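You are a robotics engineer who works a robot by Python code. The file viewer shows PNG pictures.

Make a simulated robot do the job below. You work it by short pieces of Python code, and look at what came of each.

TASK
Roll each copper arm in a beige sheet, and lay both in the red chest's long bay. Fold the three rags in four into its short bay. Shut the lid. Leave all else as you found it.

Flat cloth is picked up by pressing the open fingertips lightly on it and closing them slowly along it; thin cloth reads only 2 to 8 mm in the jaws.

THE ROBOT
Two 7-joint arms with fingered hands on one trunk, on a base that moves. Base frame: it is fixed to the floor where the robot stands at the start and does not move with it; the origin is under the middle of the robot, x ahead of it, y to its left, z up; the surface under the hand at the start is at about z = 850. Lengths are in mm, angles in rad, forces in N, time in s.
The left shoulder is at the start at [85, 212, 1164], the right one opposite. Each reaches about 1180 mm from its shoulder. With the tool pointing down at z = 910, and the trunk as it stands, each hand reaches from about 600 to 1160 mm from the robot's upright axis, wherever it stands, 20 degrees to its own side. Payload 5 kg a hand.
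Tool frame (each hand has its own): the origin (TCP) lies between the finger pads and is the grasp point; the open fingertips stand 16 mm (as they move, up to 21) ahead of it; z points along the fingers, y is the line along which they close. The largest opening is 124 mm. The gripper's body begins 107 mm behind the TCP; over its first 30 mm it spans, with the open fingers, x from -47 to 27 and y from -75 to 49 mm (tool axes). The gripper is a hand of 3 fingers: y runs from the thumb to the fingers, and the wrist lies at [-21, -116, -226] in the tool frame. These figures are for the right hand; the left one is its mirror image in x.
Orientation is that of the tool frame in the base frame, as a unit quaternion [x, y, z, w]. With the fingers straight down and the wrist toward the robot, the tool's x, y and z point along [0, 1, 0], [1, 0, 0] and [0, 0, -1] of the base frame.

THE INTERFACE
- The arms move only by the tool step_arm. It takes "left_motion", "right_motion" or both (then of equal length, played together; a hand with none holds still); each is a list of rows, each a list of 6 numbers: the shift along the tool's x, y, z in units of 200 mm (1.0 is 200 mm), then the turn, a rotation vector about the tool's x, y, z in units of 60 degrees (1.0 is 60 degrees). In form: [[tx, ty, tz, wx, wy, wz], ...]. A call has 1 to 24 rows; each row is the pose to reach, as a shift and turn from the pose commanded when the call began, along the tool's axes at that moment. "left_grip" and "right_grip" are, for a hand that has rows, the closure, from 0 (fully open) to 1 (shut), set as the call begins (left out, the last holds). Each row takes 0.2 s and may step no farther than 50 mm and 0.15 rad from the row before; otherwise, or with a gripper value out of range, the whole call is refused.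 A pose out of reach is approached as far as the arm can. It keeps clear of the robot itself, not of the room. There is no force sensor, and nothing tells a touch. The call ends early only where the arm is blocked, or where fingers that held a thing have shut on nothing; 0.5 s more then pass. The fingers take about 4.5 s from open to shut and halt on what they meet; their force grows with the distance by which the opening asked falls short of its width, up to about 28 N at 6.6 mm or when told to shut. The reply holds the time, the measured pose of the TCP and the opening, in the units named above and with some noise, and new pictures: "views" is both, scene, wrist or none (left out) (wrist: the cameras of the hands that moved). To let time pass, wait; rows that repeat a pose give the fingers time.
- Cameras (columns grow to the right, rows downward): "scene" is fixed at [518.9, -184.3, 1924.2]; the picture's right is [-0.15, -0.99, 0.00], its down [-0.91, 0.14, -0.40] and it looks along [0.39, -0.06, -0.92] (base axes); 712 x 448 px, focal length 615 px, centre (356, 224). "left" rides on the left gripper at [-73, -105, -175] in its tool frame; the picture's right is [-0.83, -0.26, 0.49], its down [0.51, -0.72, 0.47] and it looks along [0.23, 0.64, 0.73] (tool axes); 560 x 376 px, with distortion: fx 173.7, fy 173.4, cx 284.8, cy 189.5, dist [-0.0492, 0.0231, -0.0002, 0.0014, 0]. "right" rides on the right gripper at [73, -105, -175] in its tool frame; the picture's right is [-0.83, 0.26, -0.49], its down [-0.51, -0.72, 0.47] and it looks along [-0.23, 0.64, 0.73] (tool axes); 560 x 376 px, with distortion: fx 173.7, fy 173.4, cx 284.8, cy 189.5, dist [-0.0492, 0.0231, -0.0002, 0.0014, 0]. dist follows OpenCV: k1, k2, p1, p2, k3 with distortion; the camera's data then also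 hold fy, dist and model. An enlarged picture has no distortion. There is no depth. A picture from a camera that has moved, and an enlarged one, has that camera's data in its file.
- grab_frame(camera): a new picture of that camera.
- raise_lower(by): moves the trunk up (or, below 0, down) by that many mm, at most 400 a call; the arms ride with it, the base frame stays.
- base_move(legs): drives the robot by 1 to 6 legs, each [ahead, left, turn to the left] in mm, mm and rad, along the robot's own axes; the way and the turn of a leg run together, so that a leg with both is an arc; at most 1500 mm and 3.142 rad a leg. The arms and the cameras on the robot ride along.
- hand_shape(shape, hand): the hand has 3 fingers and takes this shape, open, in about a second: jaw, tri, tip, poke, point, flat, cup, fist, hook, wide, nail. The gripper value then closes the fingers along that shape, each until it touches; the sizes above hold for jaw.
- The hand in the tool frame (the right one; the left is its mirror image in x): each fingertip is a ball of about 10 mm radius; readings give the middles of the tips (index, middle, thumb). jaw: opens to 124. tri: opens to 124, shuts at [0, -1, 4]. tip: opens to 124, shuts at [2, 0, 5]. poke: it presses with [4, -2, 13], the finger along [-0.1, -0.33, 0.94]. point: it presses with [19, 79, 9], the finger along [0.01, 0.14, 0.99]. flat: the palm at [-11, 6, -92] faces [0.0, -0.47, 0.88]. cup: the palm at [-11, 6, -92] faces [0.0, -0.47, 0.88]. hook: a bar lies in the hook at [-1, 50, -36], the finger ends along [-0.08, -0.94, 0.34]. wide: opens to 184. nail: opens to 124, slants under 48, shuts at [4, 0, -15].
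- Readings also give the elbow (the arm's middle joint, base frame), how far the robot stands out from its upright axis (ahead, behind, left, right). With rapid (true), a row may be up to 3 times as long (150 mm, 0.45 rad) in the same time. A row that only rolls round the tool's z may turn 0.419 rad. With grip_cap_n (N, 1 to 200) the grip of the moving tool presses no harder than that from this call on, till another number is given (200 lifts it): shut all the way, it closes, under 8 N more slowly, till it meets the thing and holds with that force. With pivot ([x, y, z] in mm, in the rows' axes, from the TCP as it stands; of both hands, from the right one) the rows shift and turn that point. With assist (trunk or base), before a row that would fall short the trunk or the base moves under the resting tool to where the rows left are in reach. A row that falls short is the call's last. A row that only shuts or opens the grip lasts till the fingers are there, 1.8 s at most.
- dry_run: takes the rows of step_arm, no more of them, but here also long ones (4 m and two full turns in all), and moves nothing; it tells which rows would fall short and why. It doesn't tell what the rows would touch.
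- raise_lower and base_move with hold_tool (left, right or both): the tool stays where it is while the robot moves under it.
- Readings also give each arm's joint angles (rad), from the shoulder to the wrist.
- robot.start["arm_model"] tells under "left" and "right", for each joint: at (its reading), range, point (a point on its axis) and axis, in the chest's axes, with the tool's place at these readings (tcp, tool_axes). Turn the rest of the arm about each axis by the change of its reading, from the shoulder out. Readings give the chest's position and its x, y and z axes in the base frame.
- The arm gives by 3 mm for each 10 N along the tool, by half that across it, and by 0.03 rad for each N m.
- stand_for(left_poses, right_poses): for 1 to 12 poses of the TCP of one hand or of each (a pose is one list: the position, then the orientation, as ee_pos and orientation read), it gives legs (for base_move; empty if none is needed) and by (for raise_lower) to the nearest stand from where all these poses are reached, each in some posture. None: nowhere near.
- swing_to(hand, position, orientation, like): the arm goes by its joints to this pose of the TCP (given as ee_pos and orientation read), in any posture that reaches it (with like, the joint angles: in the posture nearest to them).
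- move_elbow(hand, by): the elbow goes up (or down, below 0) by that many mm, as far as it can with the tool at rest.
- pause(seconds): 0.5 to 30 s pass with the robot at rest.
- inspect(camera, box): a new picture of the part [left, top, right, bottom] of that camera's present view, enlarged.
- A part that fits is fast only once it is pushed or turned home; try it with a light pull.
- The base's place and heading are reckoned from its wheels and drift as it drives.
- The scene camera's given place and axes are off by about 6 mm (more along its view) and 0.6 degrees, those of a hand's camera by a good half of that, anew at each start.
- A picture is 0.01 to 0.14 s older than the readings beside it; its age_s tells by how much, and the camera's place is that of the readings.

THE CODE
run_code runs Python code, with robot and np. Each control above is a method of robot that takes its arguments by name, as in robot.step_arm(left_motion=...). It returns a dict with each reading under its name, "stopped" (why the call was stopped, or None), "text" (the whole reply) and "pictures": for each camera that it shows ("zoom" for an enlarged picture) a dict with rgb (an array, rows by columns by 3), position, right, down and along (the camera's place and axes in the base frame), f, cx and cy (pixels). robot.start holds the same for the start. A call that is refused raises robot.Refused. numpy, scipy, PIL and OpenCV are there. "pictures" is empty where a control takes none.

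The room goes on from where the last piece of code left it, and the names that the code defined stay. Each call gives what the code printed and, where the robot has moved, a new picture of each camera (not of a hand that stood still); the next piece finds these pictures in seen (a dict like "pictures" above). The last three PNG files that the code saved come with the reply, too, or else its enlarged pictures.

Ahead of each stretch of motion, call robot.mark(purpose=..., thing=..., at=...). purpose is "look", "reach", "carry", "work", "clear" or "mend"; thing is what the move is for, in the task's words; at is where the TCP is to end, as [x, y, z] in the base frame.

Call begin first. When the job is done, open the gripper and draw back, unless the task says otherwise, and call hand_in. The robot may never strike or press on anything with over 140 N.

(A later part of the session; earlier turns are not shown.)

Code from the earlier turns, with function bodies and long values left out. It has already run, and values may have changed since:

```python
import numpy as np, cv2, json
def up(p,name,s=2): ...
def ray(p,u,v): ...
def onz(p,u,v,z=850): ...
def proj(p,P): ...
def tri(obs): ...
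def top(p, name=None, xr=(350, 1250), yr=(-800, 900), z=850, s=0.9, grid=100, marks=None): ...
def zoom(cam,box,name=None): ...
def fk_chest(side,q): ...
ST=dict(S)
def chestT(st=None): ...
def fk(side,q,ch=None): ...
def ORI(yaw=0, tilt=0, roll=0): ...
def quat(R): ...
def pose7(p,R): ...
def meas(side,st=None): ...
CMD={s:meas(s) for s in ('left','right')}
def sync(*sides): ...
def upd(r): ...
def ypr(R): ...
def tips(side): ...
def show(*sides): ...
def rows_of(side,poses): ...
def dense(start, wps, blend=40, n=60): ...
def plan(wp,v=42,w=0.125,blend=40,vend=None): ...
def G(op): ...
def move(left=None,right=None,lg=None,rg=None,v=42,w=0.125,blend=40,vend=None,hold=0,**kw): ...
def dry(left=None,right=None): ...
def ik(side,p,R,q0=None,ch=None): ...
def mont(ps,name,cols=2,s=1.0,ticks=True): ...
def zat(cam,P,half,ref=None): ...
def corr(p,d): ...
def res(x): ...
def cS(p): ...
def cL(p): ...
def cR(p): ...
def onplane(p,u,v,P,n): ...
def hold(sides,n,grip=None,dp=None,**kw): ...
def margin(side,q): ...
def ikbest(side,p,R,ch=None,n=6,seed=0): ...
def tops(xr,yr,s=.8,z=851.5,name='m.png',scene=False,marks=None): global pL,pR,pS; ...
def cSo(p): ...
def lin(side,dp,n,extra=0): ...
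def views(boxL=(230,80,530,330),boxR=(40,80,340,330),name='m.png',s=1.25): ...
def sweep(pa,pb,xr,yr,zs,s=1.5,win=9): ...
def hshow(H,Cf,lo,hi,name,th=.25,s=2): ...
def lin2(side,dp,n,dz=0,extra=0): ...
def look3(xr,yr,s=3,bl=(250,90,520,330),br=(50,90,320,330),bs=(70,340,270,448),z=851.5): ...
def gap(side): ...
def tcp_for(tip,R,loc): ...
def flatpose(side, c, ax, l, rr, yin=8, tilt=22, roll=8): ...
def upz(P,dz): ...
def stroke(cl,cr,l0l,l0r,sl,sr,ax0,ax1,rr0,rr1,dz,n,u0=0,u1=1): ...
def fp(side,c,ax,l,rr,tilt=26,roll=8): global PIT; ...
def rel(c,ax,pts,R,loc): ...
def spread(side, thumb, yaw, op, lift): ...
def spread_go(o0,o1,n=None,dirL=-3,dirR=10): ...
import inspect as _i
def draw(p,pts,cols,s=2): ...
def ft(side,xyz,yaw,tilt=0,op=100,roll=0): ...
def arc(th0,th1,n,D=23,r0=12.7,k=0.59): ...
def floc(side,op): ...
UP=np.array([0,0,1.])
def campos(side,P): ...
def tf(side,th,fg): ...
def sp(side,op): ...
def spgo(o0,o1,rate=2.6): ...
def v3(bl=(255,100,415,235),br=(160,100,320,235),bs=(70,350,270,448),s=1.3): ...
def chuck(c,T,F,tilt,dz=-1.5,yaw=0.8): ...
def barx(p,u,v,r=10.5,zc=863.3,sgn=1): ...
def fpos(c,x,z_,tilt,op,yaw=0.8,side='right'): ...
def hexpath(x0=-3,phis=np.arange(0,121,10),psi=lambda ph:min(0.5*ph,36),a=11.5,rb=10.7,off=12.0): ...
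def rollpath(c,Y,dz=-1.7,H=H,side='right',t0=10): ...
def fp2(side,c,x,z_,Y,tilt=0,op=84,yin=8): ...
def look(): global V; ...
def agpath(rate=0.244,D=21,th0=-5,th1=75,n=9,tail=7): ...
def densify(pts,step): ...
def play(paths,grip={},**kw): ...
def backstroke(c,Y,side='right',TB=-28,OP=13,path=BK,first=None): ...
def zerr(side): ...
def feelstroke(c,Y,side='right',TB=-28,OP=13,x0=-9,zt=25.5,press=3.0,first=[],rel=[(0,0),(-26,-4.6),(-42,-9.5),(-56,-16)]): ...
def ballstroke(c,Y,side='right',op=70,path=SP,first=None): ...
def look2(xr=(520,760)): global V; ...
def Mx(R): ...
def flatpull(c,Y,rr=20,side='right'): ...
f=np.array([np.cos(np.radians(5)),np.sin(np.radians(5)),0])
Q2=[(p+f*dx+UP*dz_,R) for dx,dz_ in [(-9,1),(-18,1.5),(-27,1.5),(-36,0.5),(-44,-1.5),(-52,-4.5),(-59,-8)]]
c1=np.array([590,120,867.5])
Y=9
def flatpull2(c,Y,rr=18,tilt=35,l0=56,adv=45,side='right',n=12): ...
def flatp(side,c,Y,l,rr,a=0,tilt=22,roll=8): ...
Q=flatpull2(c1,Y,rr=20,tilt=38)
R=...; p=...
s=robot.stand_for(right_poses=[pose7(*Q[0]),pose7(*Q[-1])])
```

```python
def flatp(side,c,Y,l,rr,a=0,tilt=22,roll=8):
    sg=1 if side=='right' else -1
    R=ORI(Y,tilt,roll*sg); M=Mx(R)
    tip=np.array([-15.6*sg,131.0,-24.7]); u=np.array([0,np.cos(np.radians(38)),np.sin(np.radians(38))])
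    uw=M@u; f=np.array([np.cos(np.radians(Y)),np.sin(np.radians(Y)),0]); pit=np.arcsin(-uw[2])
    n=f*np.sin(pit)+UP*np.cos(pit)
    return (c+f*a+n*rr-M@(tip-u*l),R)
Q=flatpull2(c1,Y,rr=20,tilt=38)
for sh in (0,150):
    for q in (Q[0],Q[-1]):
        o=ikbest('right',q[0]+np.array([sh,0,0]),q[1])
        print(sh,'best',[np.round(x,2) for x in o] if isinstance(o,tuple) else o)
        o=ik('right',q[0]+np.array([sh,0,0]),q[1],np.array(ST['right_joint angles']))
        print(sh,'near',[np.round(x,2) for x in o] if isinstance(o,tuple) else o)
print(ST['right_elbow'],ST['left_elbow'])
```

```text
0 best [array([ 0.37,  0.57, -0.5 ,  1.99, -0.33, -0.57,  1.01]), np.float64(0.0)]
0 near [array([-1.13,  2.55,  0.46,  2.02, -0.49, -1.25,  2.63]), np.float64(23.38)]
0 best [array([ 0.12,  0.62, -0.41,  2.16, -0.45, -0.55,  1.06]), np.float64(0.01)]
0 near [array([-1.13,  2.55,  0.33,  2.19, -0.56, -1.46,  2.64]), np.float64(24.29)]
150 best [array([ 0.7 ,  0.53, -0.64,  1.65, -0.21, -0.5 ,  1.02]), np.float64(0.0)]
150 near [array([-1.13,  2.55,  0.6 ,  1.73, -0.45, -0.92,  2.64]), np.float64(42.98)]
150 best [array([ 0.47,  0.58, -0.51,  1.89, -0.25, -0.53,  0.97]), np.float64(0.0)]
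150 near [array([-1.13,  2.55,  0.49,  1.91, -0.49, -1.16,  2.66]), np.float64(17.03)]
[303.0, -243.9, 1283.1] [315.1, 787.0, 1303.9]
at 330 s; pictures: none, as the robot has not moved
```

```python
robot.mark(purpose='reach',thing='copper arm in beige sheet',at=list(Q[0][0]))
p,R=CMD['right']
r=move(None,[(p+np.array([0,0,15]),R),(p+np.array([25,0,32]),R)],v=14,blend=8)
r=robot.move_elbow(hand='right',by=-380); upd(r); print(r['stopped'],r['right_elbow'],r['right_joint angles']); show('right')
d=dry(None,[upz(Q[0],25),Q[0],Q[-1]])
```

```text
None [282.9, -267.0, 1286.0] [-1.155, 2.323, 0.738, 2.194, -0.14, -1.107, 2.232]
right pos [510.  132.8 841.2] ytr [ 3.2 21.9  8.2] err [ 0.4  2.1 -1.1] open 0.0 tips [[608.1, 146.0, 904.9], [626.3, 116.6, 907.2], [551.4, 174.5, 925.9]]
right hand would fall short: row 2, 3 (row 2: joint 1, 2 at its end (1 is at the shoulder); short by 20.0 mm and 0.0 rad; another posture of the arm reaches the last pose; with assist the robot looks for a place from which the rows are in reach)
right fingertips at the last pose, as now bent (base frame): [[528.0, 143.0, 880.0], [547.0, 114.0, 886.0], [466.0, 167.0, 885.0]]
at 332 s; pictures: scene, right
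```

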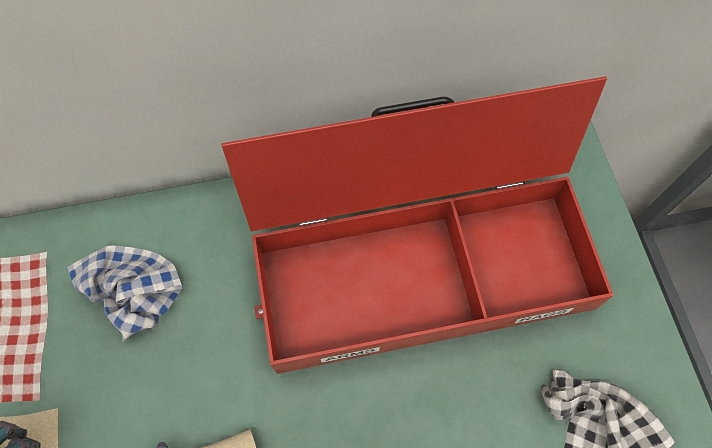

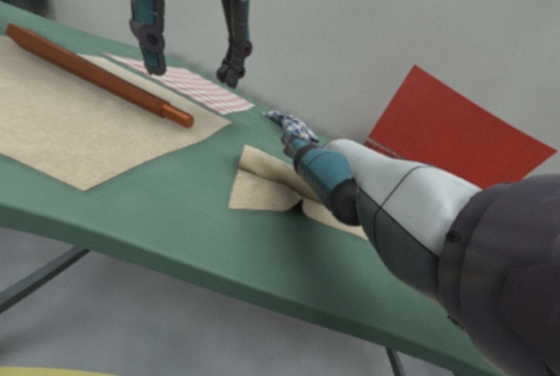

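```python
p,R=CMD['right']
Pa=(np.array([520,100,1040.]),ORI(3,22,8)); Pb=(np.array([540,110,1030.]),ORI(9,34,8))
qa,ea=ik('right',Pa[0],Pa[1],np.array(ST['right_joint angles'])); qb,eb=ik('right',Pb[0],Pb[1],np.array([0.6,0.57,-0.6,1.99,-0.33,-0.57,1.01]))
print(np.round(qa,2),round(ea,1),np.round(qb,2),round(eb,1))
for u in np.linspace(0,1,9):
    o=fk('right',qa+(qb-qa)*u); M=Mx(o[1]) if not isinstance(o[1],np.ndarray) else o[1]
    print(np.round(o[0]),np.round(o[0]+M@np.array([-15,131,-25])),np.round(o[0]+M@np.array([-21,-116,-226])))
```

```text
[-0.69  2.14  0.73  2.38  0.28 -0.98  1.96] 0.0 [ 0.71  0.89 -0.52  2.36  0.18 -1.04  0.98] 0.0
[ 520.  100. 1040.] [ 635.   83. 1107.] [ 335.   44. 1206.]
[ 528.   -1. 1060.] [ 637.  -25. 1135.] [ 330.  -22. 1219.]
[ 520.  -80. 1068.] [ 624. -110. 1147.] [ 316.  -74. 1221.]
[ 505. -129. 1061.] [ 606. -164. 1142.] [ 301. -108. 1211.]
[ 495. -144. 1042.] [ 595. -183. 1122.] [ 290. -122. 1192.]
[ 495. -124. 1020.] [ 596. -164. 1100.] [ 289. -112. 1170.]
[ 507.  -71. 1006.] [ 609. -107. 1085.] [ 298.  -81. 1152.]
[ 525.    9. 1007.] [ 627.  -17. 1090.] [ 314.  -30. 1145.]
[ 540.  110. 1030.] [ 640.  100. 1119.] [ 330.   36. 1154.]
at 332 s; pictures: none, as the robot has not moved
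```

```python
r=move(None,[(np.array([515,110,990.]),ORI(3,22,8))],v=45)
Pb=(np.array([535,125,985.]),ORI(9,34,8))
q7=pose7(*Pb)
try:
    r=robot.swing_to(hand='right',position=q7[:3],orientation=q7[3:],like=[0.6,0.75,-0.55,2.25,0.0,-0.85,1.0]); upd(r)
    print(r['stopped'],r['right_elbow'],r['right_joint angles'],r['chest position']); CMD['right']=Pb; show('right')
except robot.Refused as e: print('refused',e)
```

```text
None [69.1, -297.0, 1015.1] [0.717, 0.908, -0.665, 2.327, 0.04, -0.991, 1.101] [-80.4, 278.3, 1306.3]
right pos [534.9 125.3 984. ] ytr [ 8.9 33.8  7.9] err [-0.1  0.3 -1. ] open 0.0 tips [[615.6, 143.8, 1064.6], [636.3, 115.5, 1072.1], [555.2, 167.6, 1075.7]]
at 339 s; pictures: scene, right
```

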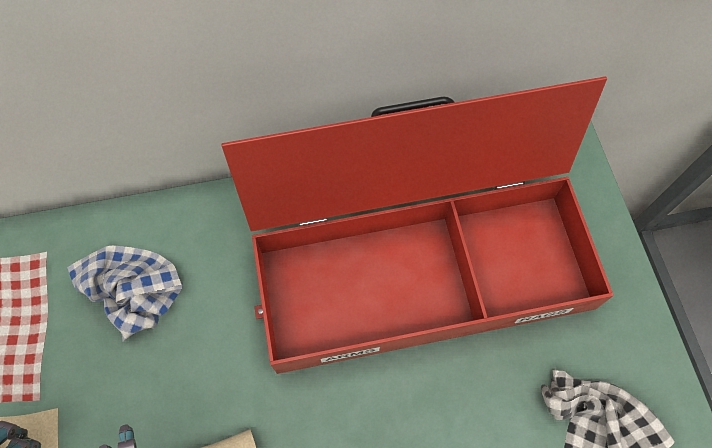

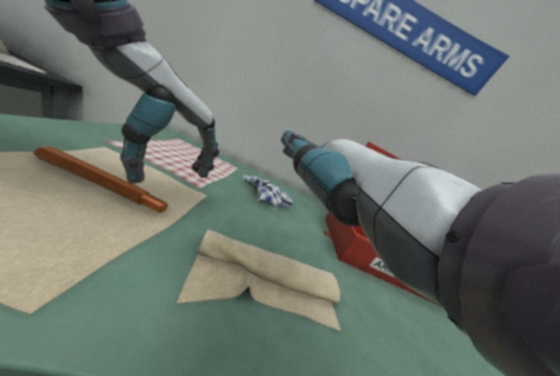

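```python
V=v3(bl=(330,70,520,260),br=(170,215,350,340),bs=None)
tops((440,700),(-60,280),s=2.1,z=853,name='m1.png')
Q=flatpull2(c1,Y,rr=20,tilt=38)
d=dry(None,[upz(Q[0],25),Q[0],Q[-1]])
```

```text
every row is in reach
right fingertips at the last pose, as now bent (base frame): [[527.0, 143.0, 880.0], [546.0, 114.0, 887.0], [466.0, 167.0, 886.0]]
at 339 s; pictures: scene, h.png, m1.png
```

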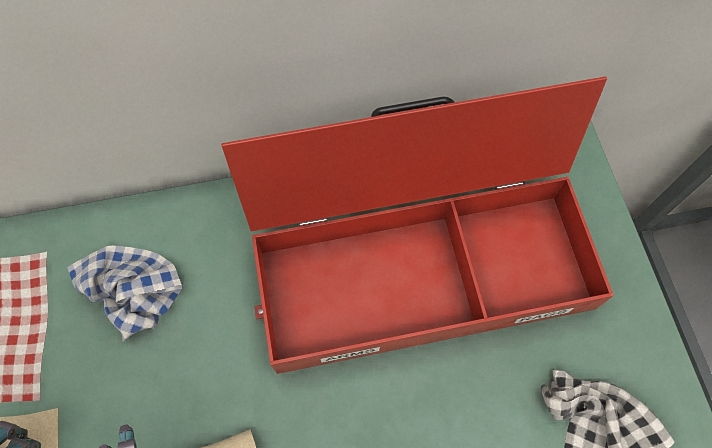

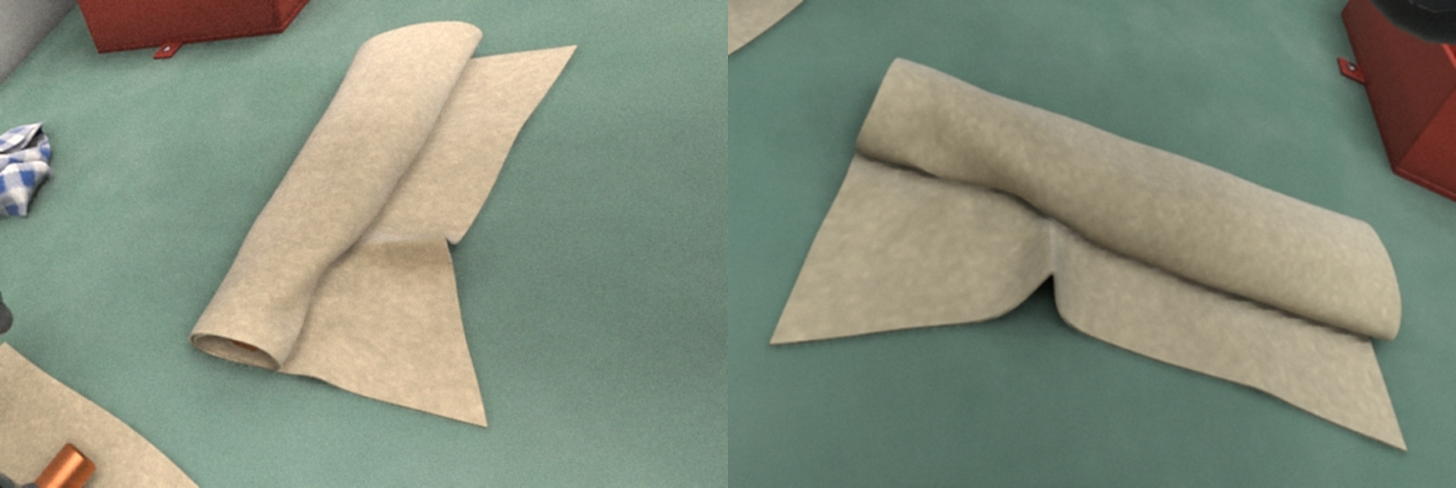

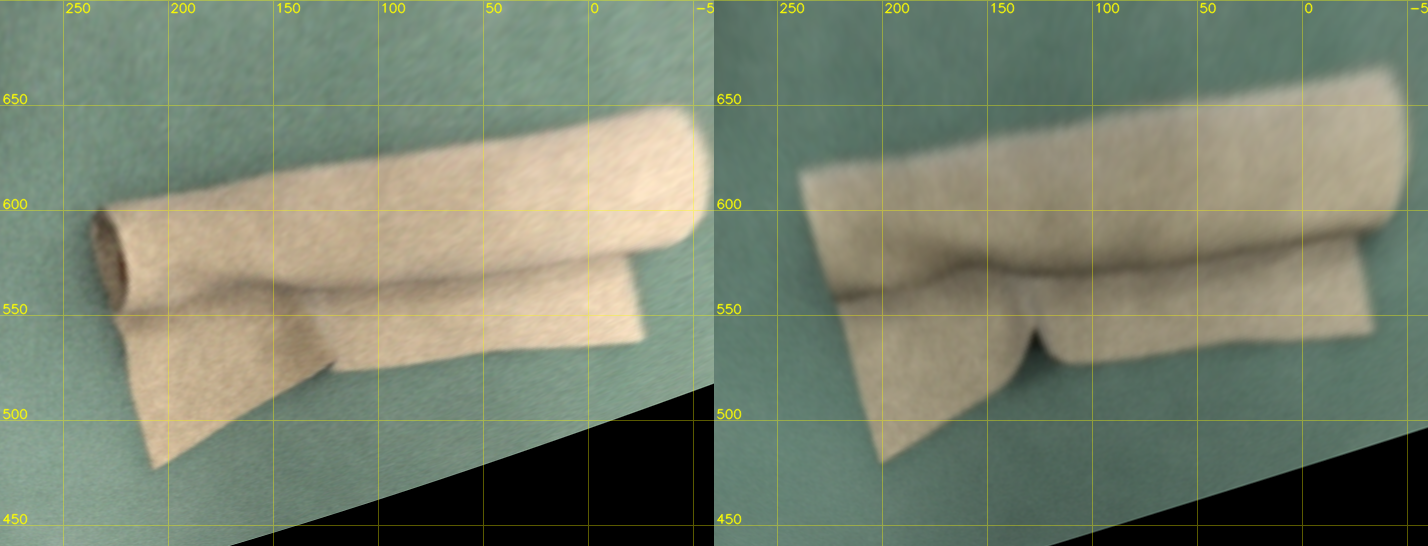

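```python
c1=np.array([590,118,867.5]); Y=9
Q=flatpull2(c1,Y,rr=20,tilt=38,l0=58,adv=47)
robot.mark(purpose='reach',thing='copper arm in beige sheet',at=list(Q[0][0]))
r=move(None,[upz(Q[0],50),upz(Q[0],14)],v=38,blend=20,vend=10); show('right'); e0=zerr('right')
r=play({'right':[upz(Q[0],9),upz(Q[0],4),upz(Q[0],0)]}); show('right')
V=v3(bl=(330,70,540,260),br=(170,90,350,240),bs=None)
```

```text
right pos [554.4 141.5 805. ] ytr [ 8.9 38.   8. ] err [ 0.7  0.8 -0. ] open 0.0 tips [[629.5, 157.6, 895.9], [649.1, 129.6, 900.0], [568.6, 182.5, 898.5]]
right pos [552.9 141.3 796.2] ytr [ 8.9 37.4  7.7] err [-0.8  0.6  5.2] open 0.0 tips [[629.3, 159.1, 887.3], [648.5, 130.2, 890.5], [567.8, 184.6, 889.2]]
at 342 s; pictures: scene, right, h.png
```

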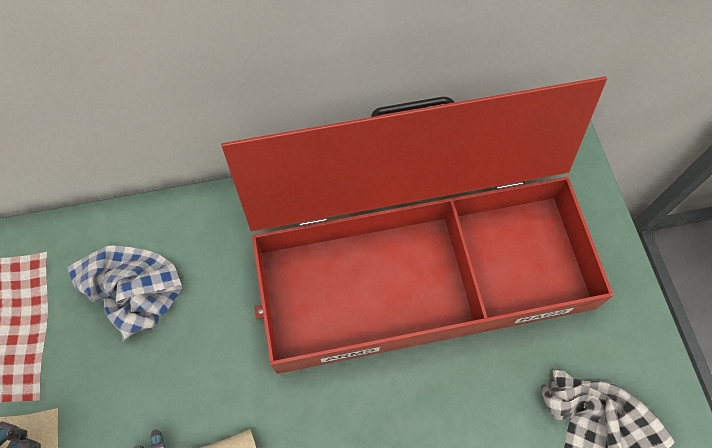

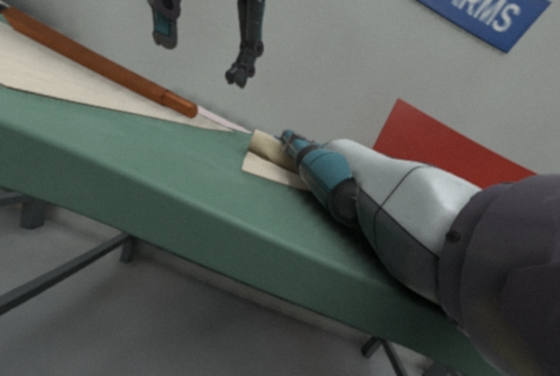

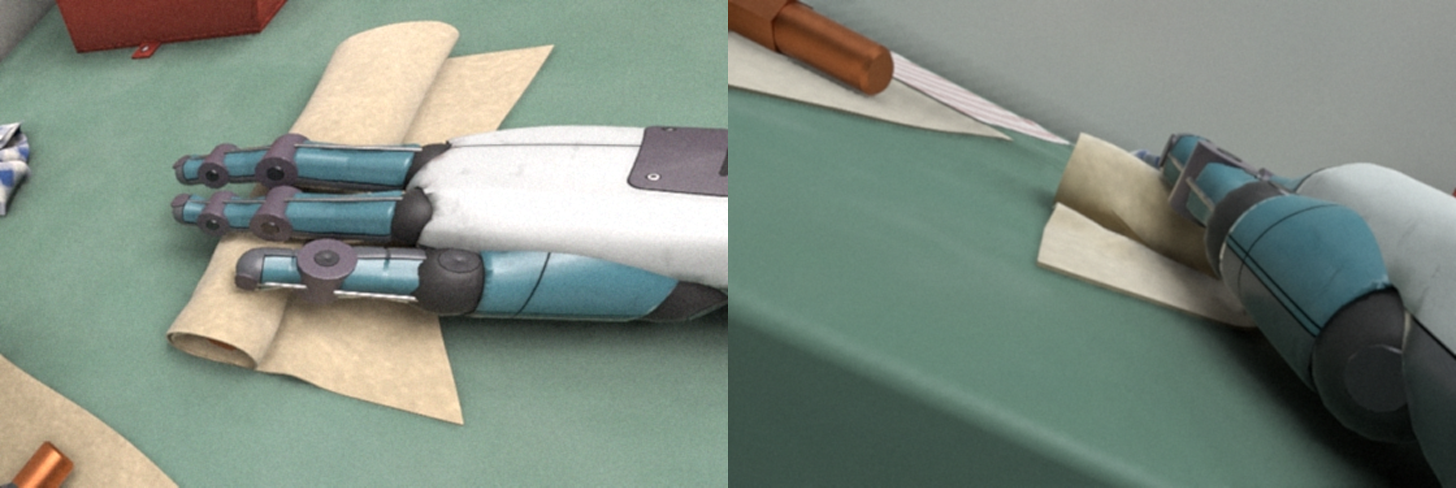

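```python
def flatpull2(c,Y,rr=18,tilt=35,l0=56,adv=45,side='right',n=12,roll=8):
    return [flatp(side,c,Y,l0*(1-u),rr,a=-adv*u,tilt=tilt,roll=roll) for u in np.linspace(0,1,n+1)]
Q=flatpull2(c1,Y,rr=20,tilt=35,l0=58,adv=47,roll=14)
r=move(None,[upz(Q[0],4)],v=10,w=0.06); show('right')
r=play({'right':[upz(Q[0],0)]}); show('right')
```

```text
right pos [547.9 149.6 799.9] ytr [ 9.2 34.9 13.9] err [-0.2  0.2 -0.4] open 0.0 tips [[630.4, 158.1, 892.5], [649.0, 130.7, 886.8], [568.2, 183.0, 895.5]]
right pos [548.1 149.7 796.5] ytr [ 9.2 34.9 13.9] err [0.  0.3 0.2] open 0.0 tips [[630.6, 158.2, 889.1], [649.2, 130.8, 883.4], [568.4, 183.1, 892.1]]
at 345 s; pictures: scene, right
```

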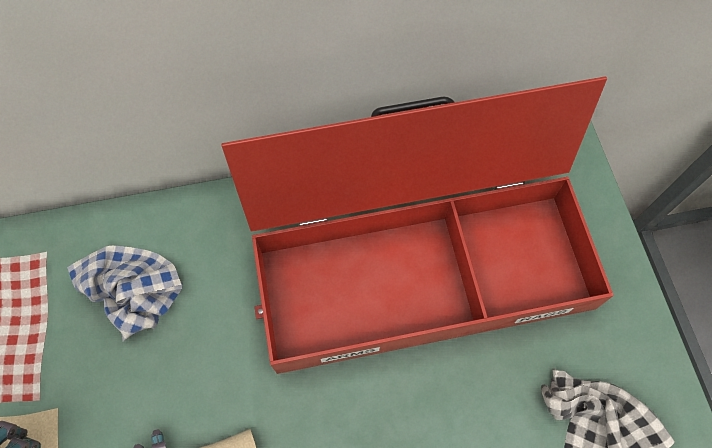

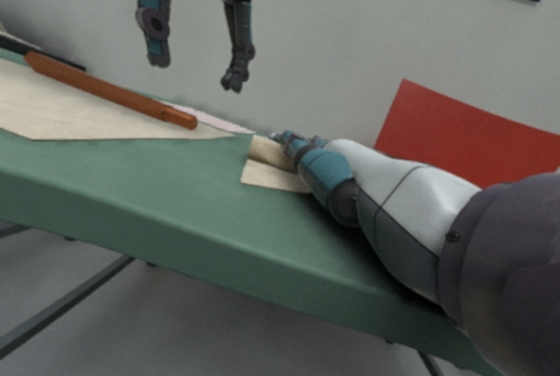

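```python
Q=[flatp('right',c1,Y,58*(1-u),18,a=-47*u,tilt=35+4*u*u,roll=14) for u in np.linspace(0,1,13)]
robot.mark(purpose='work',thing='roll copper arm in beige sheet',at=list(Q[-1][0]))
r=play({'right':Q[:7]}); show('right')
V=v3(bl=(330,70,540,260),br=(170,90,350,240),bs=None)
top(V[0],'t.png',xr=(440,700),yr=(-60,280),z=853,s=2.5,grid=50)
```

```text
right pos [498.1 141.7 796.7] ytr [ 9.2 36.1 14. ] err [0.5 0.9 1.4] open 0.0 tips [[578.9, 149.5, 890.8], [595.7, 120.9, 885.8], [516.8, 174.7, 892.8]]
at 347 s; pictures: scene, right, h.png, t.png
```

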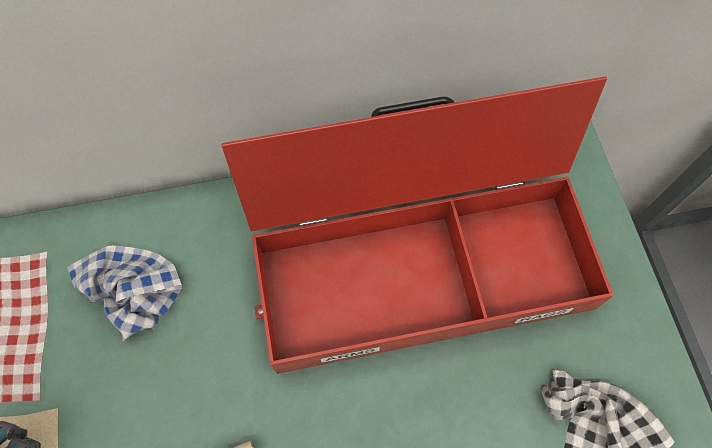

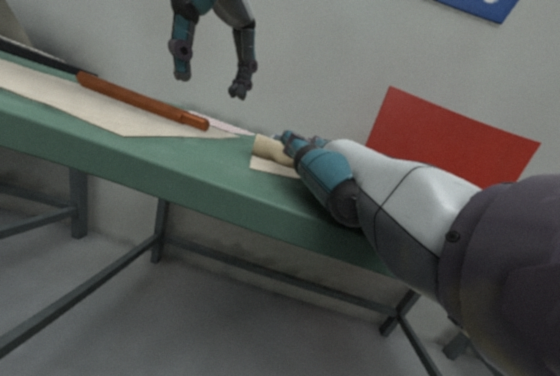

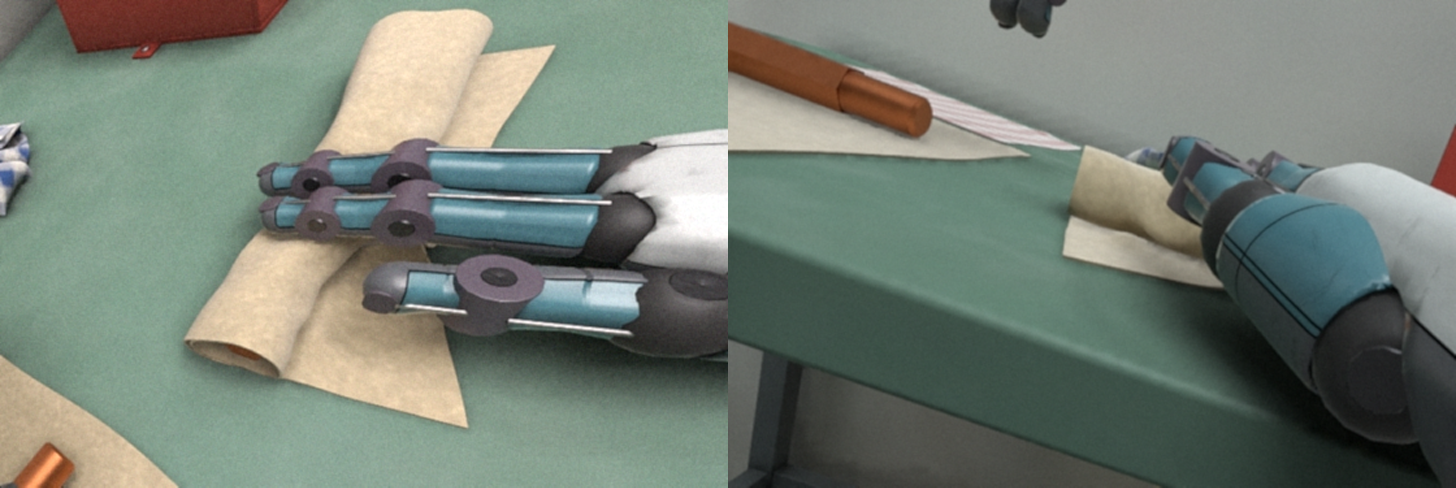

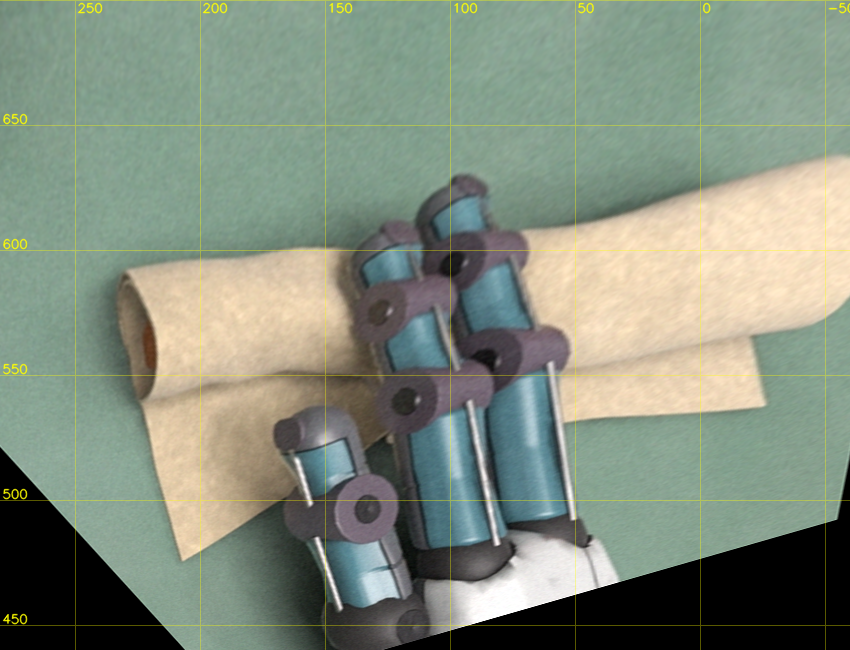

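```python
f=np.array([np.cos(np.radians(Y)),np.sin(np.radians(Y)),0])
p,R=Q[11]
Q3=[upz(q,-0.7) for q in Q[7:12]]+[(p+f*dx+UP*dz_,R) for dx,dz_ in [(-8,-1.2),(-16,-2.5),(-24,-4.8),(-31,-8),(-37,-12)]]
r=play({'right':Q3[:5]}); show('right')
r=play({'right':Q3[5:]}); show('right')
V=v3(bl=(330,70,540,260),br=(170,90,350,240),bs=None)
top(V[0],'t.png',xr=(440,700),yr=(-60,280),z=853,s=2.5,grid=50)
```

```text
right pos [457.7 135.  794.5] ytr [ 9.2 38.7 13.9] err [0.1 0.2 2. ] open 0.0 tips [[534.4, 141.4, 892.1], [553.3, 113.7, 887.0], [472.5, 167.3, 891.5]]
right pos [421.8 129.8 787.8] ytr [ 9.6 39.6 13.4] err [0.7 0.8 6.6] open 0.0 tips [[496.2, 137.2, 888.3], [514.8, 109.0, 887.9], [434.8, 162.6, 884.9]]
at 350 s; pictures: scene, right, h.png, t.png
```

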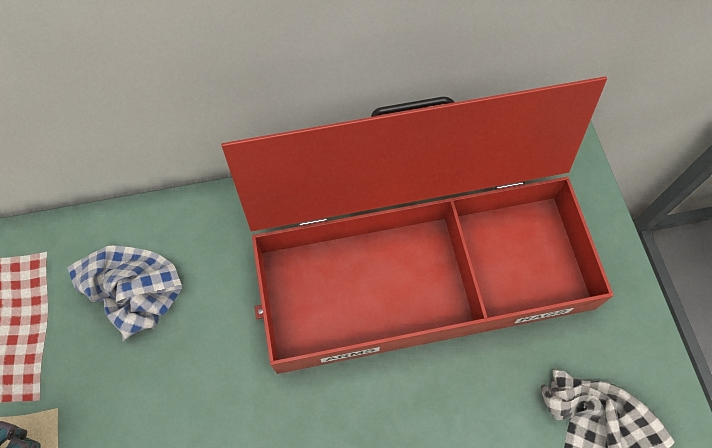

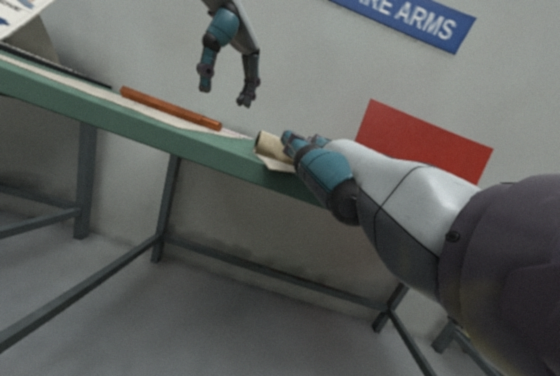

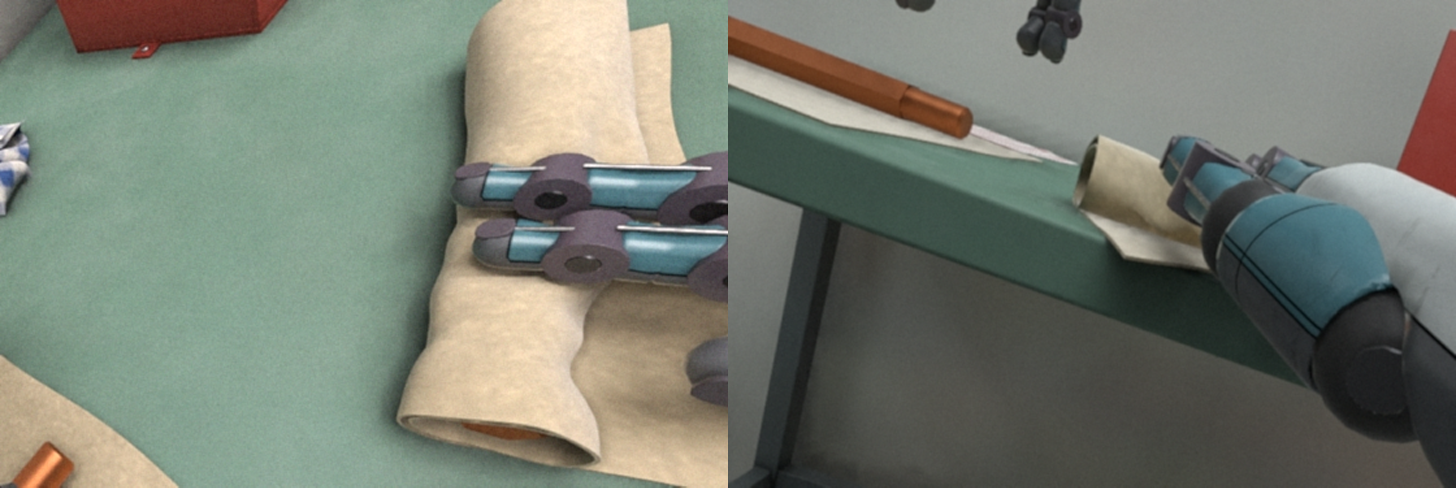

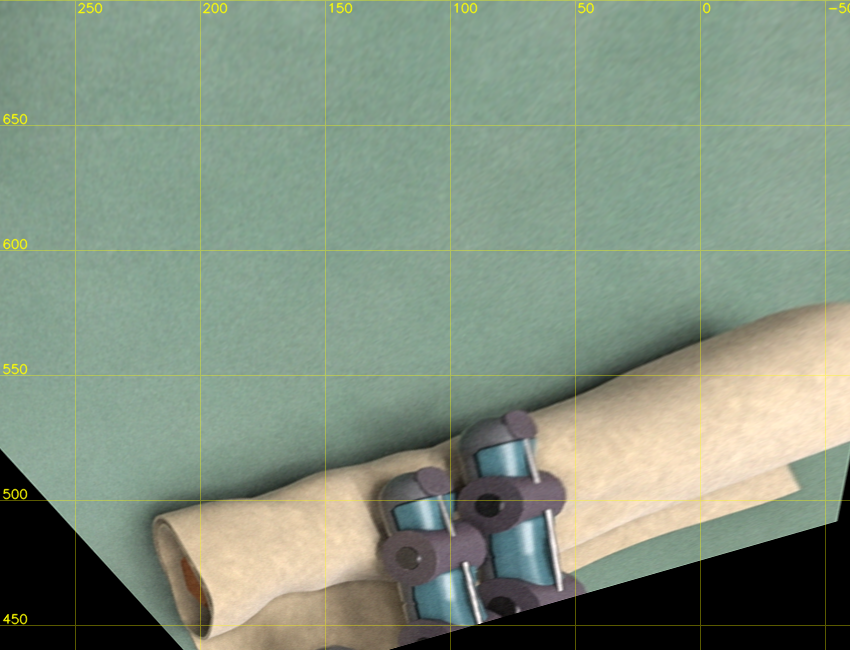

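```python
p,R=CMD['right']
robot.mark(purpose='reach',thing='copper arm rolled in beige sheet',at=[503,106,870])
W=[(p+np.array([0,0,18]),R),(p+np.array([10,0,60]),ORI(11,30,10)),(np.array([490,108,945.]),ORI(16,8,2))]
r=move(None,W,v=30,blend=15)
r=robot.hand_shape(shape='jaw',hand='right'); upd(r); print(r['stopped'],r['right_fingertips'],r['right_joint angles'])
tops((400,660),(-80,260),s=2.1,z=866,name='m1.png')
V=v3(bl=(380,70,560,300),br=(150,150,400,340),bs=None)
```

```text
None [[8.9, 71.3, 2.4], [-15.0, 76.0, 5.1], [10.8, -65.3, 5.1]] [0.937, 0.972, -0.766, 2.281, 0.628, -1.223, 0.777]
at 353 s; pictures: scene, right, m1.png, h.png
```

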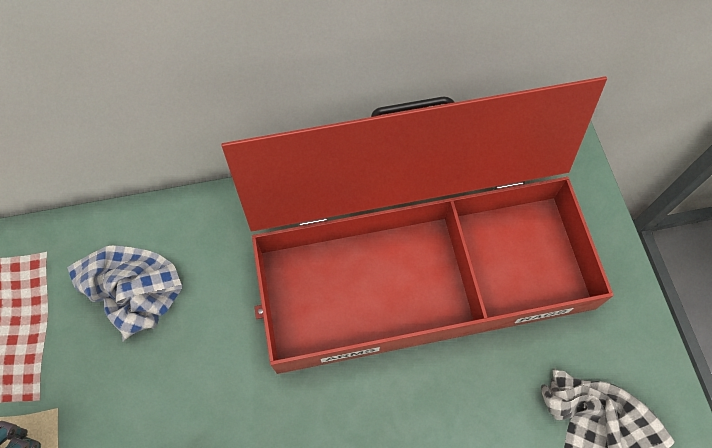

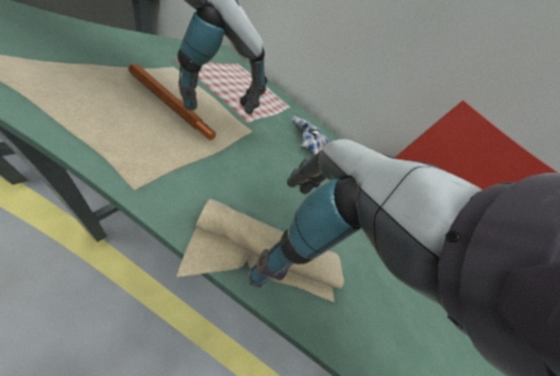

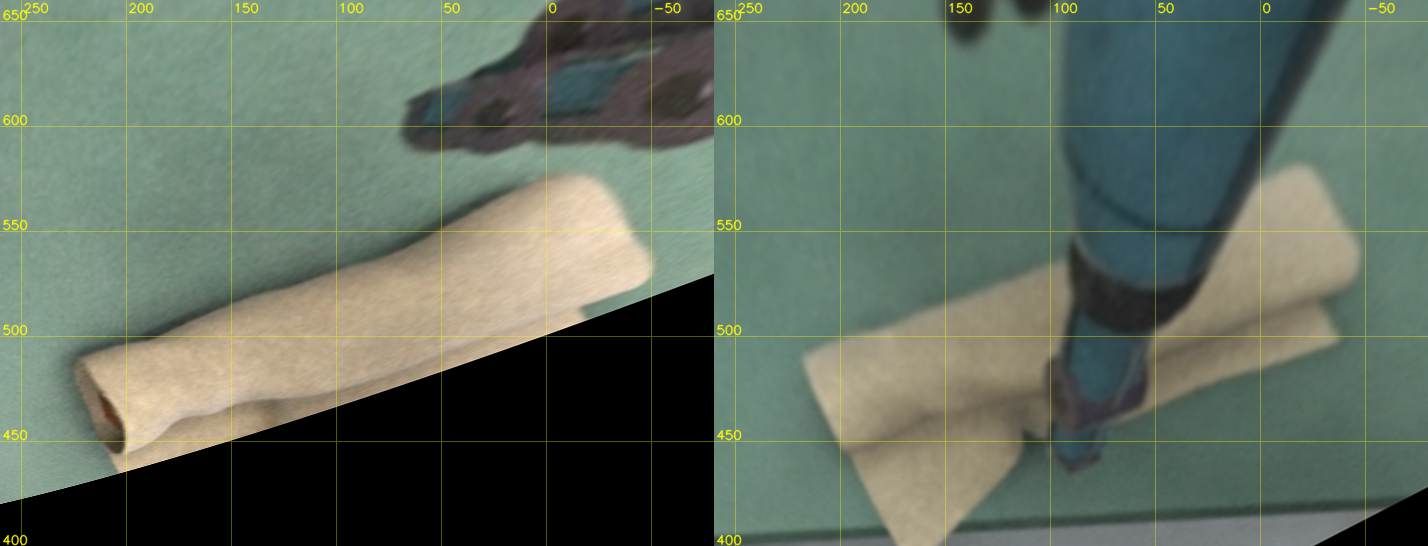

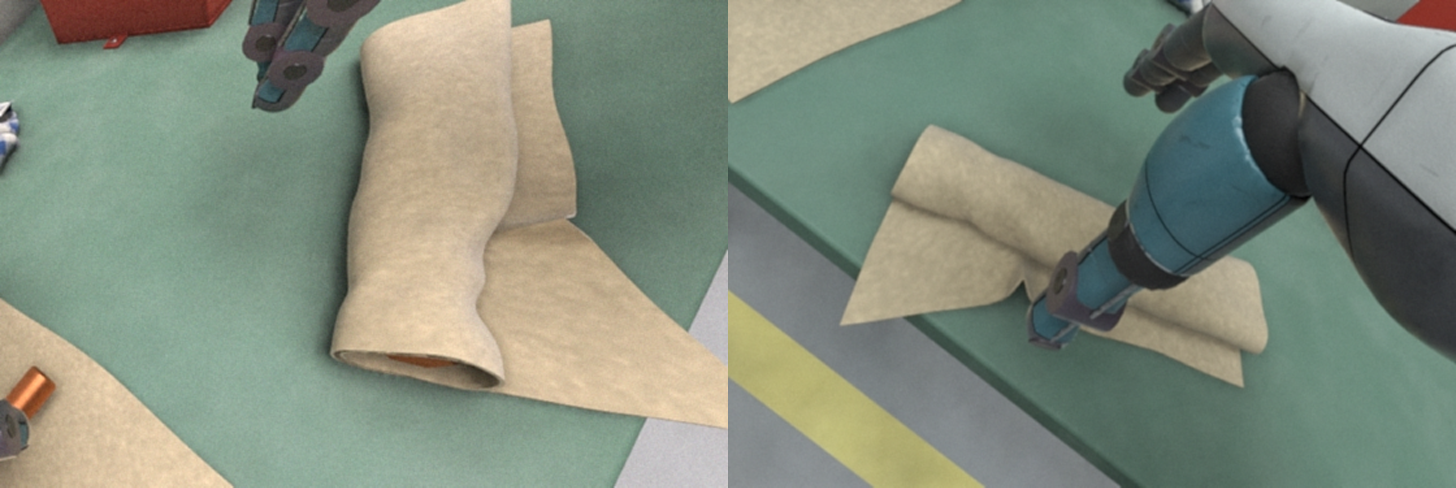

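```python
Y=19
g0=(np.array([504,102,872.0]),ORI(Y,0.5))
d=dry(None,[upz(g0,30),g0,upz(g0,130),(np.array([885,-243,1000.]),ORI(3,-5)),(np.array([885,-243,880.]),ORI(3,-5))])
r=move(None,[upz(g0,45),upz(g0,38)],rg=G(74),v=7,w=0.05,blend=5,hold=2); show('right')
r=move(None,[upz(g0,1.5)],v=10,vend=5); show('right')
V=v3(bl=(380,70,560,300),br=(170,150,380,320),bs=None)
```

```text
right hand would fall short: row 5 (row 5: the arm is stretched; short by 120.0 mm and 0.0 rad; the last pose is in reach with the trunk moved by -50.0 mm; with assist the robot looks for a place from which the rows are in reach)
right fingertips at the last pose, as now bent (base frame): [[955.0, -229.0, 868.0], [959.0, -253.0, 867.0], [817.0, -238.0, 884.0]]
right pos [503.7 101.7 909.9] ytr [18.9  0.7 -0. ] err [-0.3 -0.3 -0.1] open 74.8 tips [[545.1, 125.6, 903.9], [553.1, 102.9, 904.7], [458.6, 85.3, 906.5]]
right pos [504.3 101.9 873.6] ytr [18.9  0.7 -0. ] err [ 0.3 -0.1  0.1] open 74.8 tips [[545.7, 125.8, 867.6], [553.7, 103.1, 868.4], [459.2, 85.5, 870.2]]
at 357 s; pictures: scene, right, h.png
```

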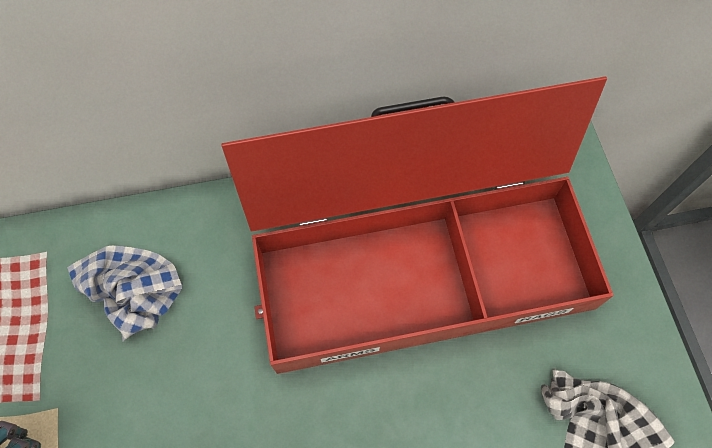

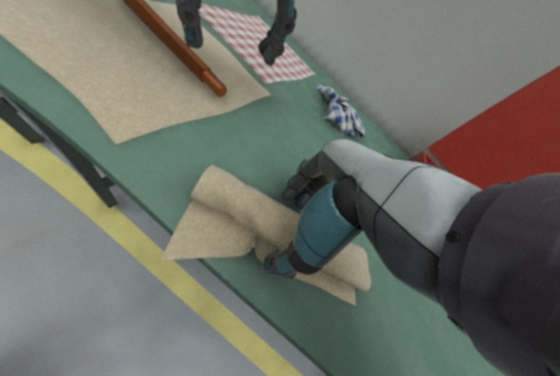

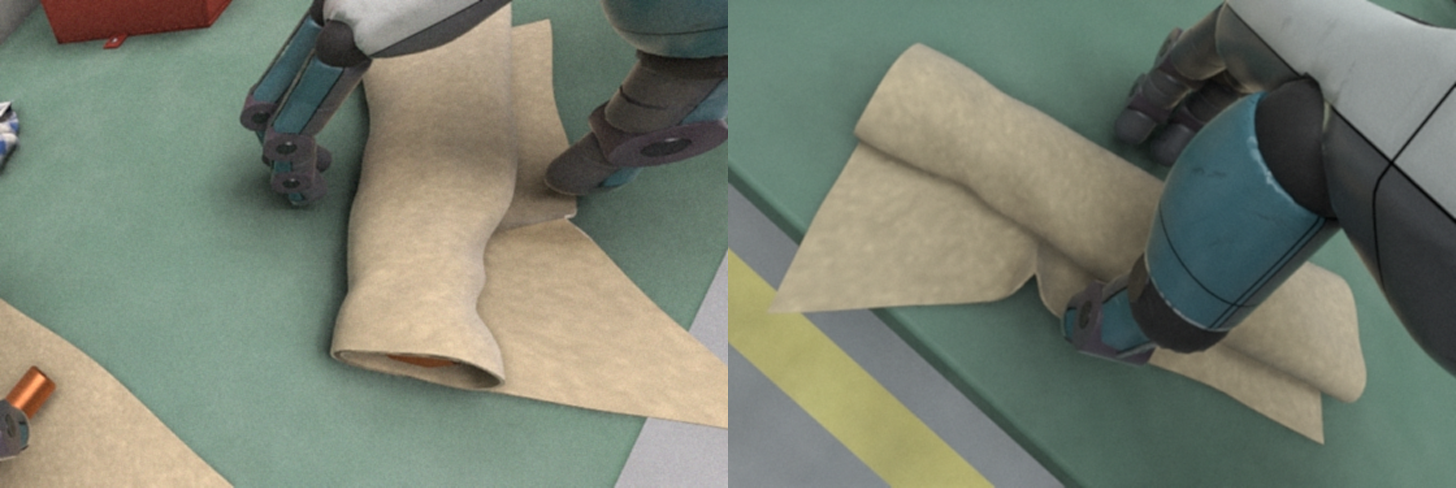

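```python
robot.mark(purpose='carry',thing='copper arm rolled in beige sheet',at=[885,-243,875])
g1=(np.array([504,102,869.0]),ORI(Y,1.5))
r=play({'right':[upz(g1,2),g1]}); show('right')
if zerr('right')<0.8:
    g1=upz(g1,-2); r=play({'right':[g1]}); show('right')
```

```text
right pos [503.5 102.4 869.1] ytr [18.9  1.4  0.2] err [-0.5  0.4  0.1] open 74.8 tips [[544.9, 126.4, 863.7], [553.0, 103.7, 864.4], [458.5, 86.1, 865.1]]
right pos [503.6 102.5 868.7] ytr [18.9  1.6  0.1] err [-0.4  0.5  1.7] open 74.8 tips [[545.1, 126.5, 863.5], [553.1, 103.8, 864.3], [458.6, 86.2, 864.5]]
at 359 s; pictures: scene, right
```

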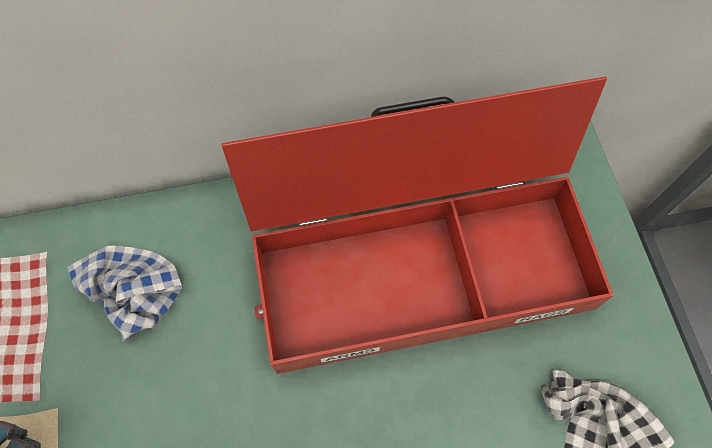

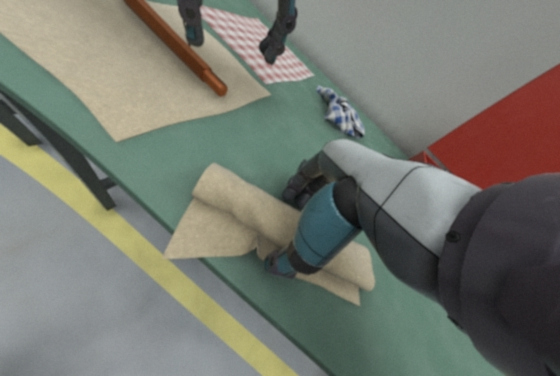

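```python
g1=(np.array([504,102,868.0]),ORI(Y,1.5))
r=play({'right':[g1]*14},{'right':1.0}); show('right'); print(r['right_fingertips'])
r=play({'right':[(g1[0]+np.array([dx,0,dz_]),g1[1]) for dx,dz_ in [(0,3),(1,8),(4,15),(9,22)]]}); show('right'); print(r['right_fingertips'])
V=v3(bl=(380,70,560,300),br=(170,150,380,320),bs=None)
```

```text
right pos [503.9 102.5 868.8] ytr [18.9  1.6  0.2] err [-0.1  0.5  0.8] open 15.7 tips [[514.0, 115.2, 863.4], [522.5, 92.1, 864.0], [478.8, 93.5, 865.1]]
[[8.5, 13.8, 5.5], [-16.1, 14.0, 4.8], [0.0, -26.7, 3.6]]
right pos [513.4 101.5 889.9] ytr [18.9  1.4  0.2] err [ 0.4 -0.5 -0.1] open 15.4 tips [[523.5, 114.2, 884.4], [532.4, 90.5, 883.8], [488.0, 92.0, 885.3]]
[[8.5, 13.8, 5.5], [-16.8, 14.2, 6.0], [-0.4, -27.1, 4.7]]
at 366 s; pictures: scene, right, h.png
```

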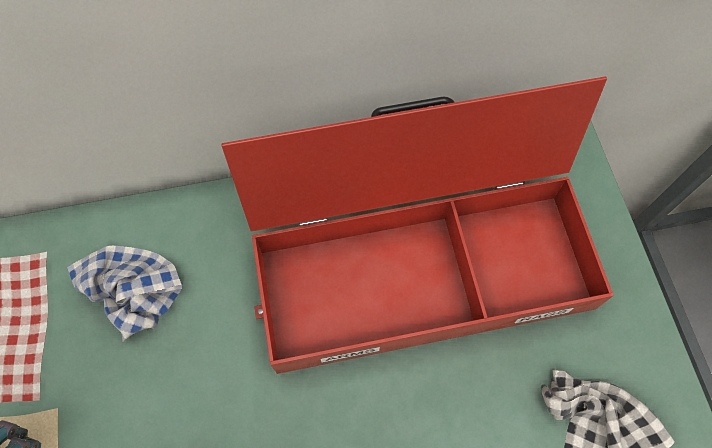

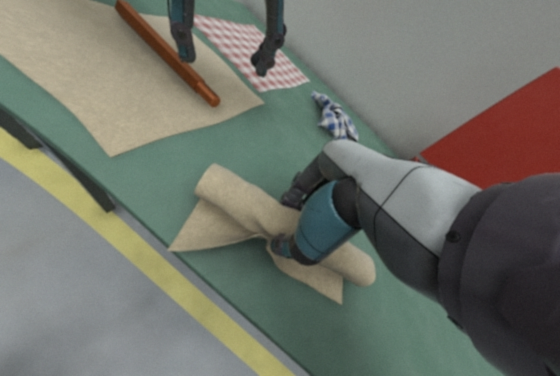

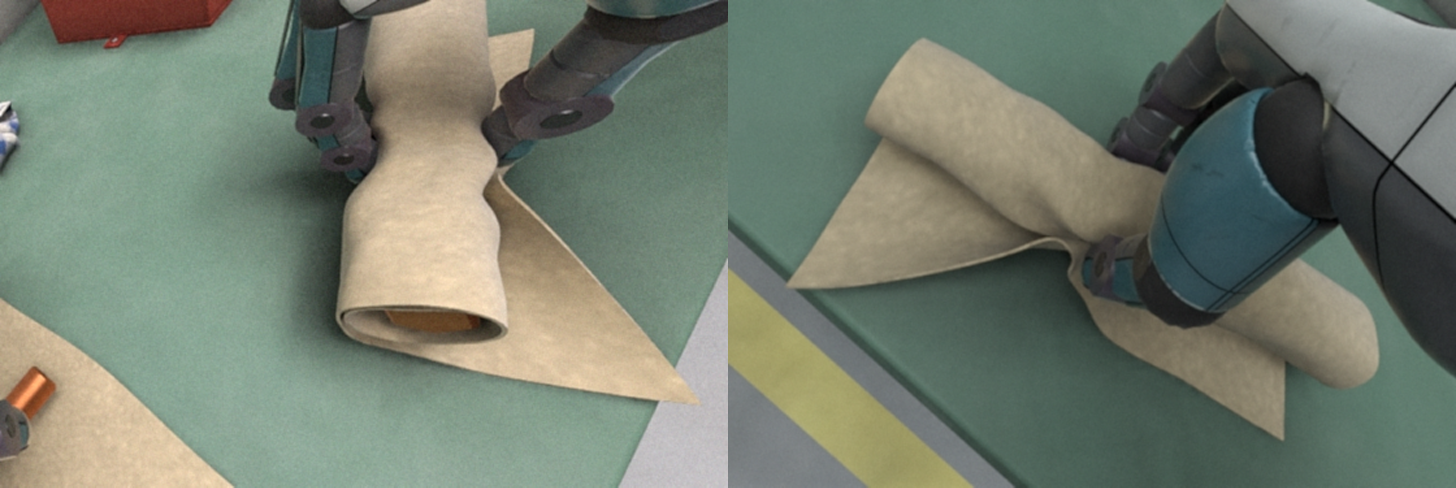

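```python
zs=cSo(zoom('scene',(235,165,635,385)))
top(zs,'t.png',xr=(700,1020),yr=(-680,-20),z=932,s=2.0,grid=50)
top(zs,'t2.png',xr=(700,1020),yr=(-680,-20),z=853,s=2.0,grid=50)
for tl in (0,6):
    d=dry(None,[(np.array([600,50,1000.]),ORI(12,0)),(np.array([885,-243,1000.]),ORI(3,tl)),(np.array([890,-243,875.]),ORI(3,tl))])
```

```text
right hand would fall short: row 3 (row 3: the arm is stretched; short by 27.0 mm and 0.0 rad; the last pose is in reach with the trunk moved by -50.0 mm; with assist the robot looks for a place from which the rows are in reach)
right fingertips at the last pose, as now bent (base frame): [[903.0, -233.0, 870.0], [906.0, -258.0, 869.0], [863.0, -246.0, 872.0]]
every row is in reach
right fingertips at the last pose, as now bent (base frame): [[904.0, -233.0, 871.0], [906.0, -258.0, 870.0], [863.0, -246.0, 869.0]]
at 366 s; pictures: scene, t.png, t2.png
```

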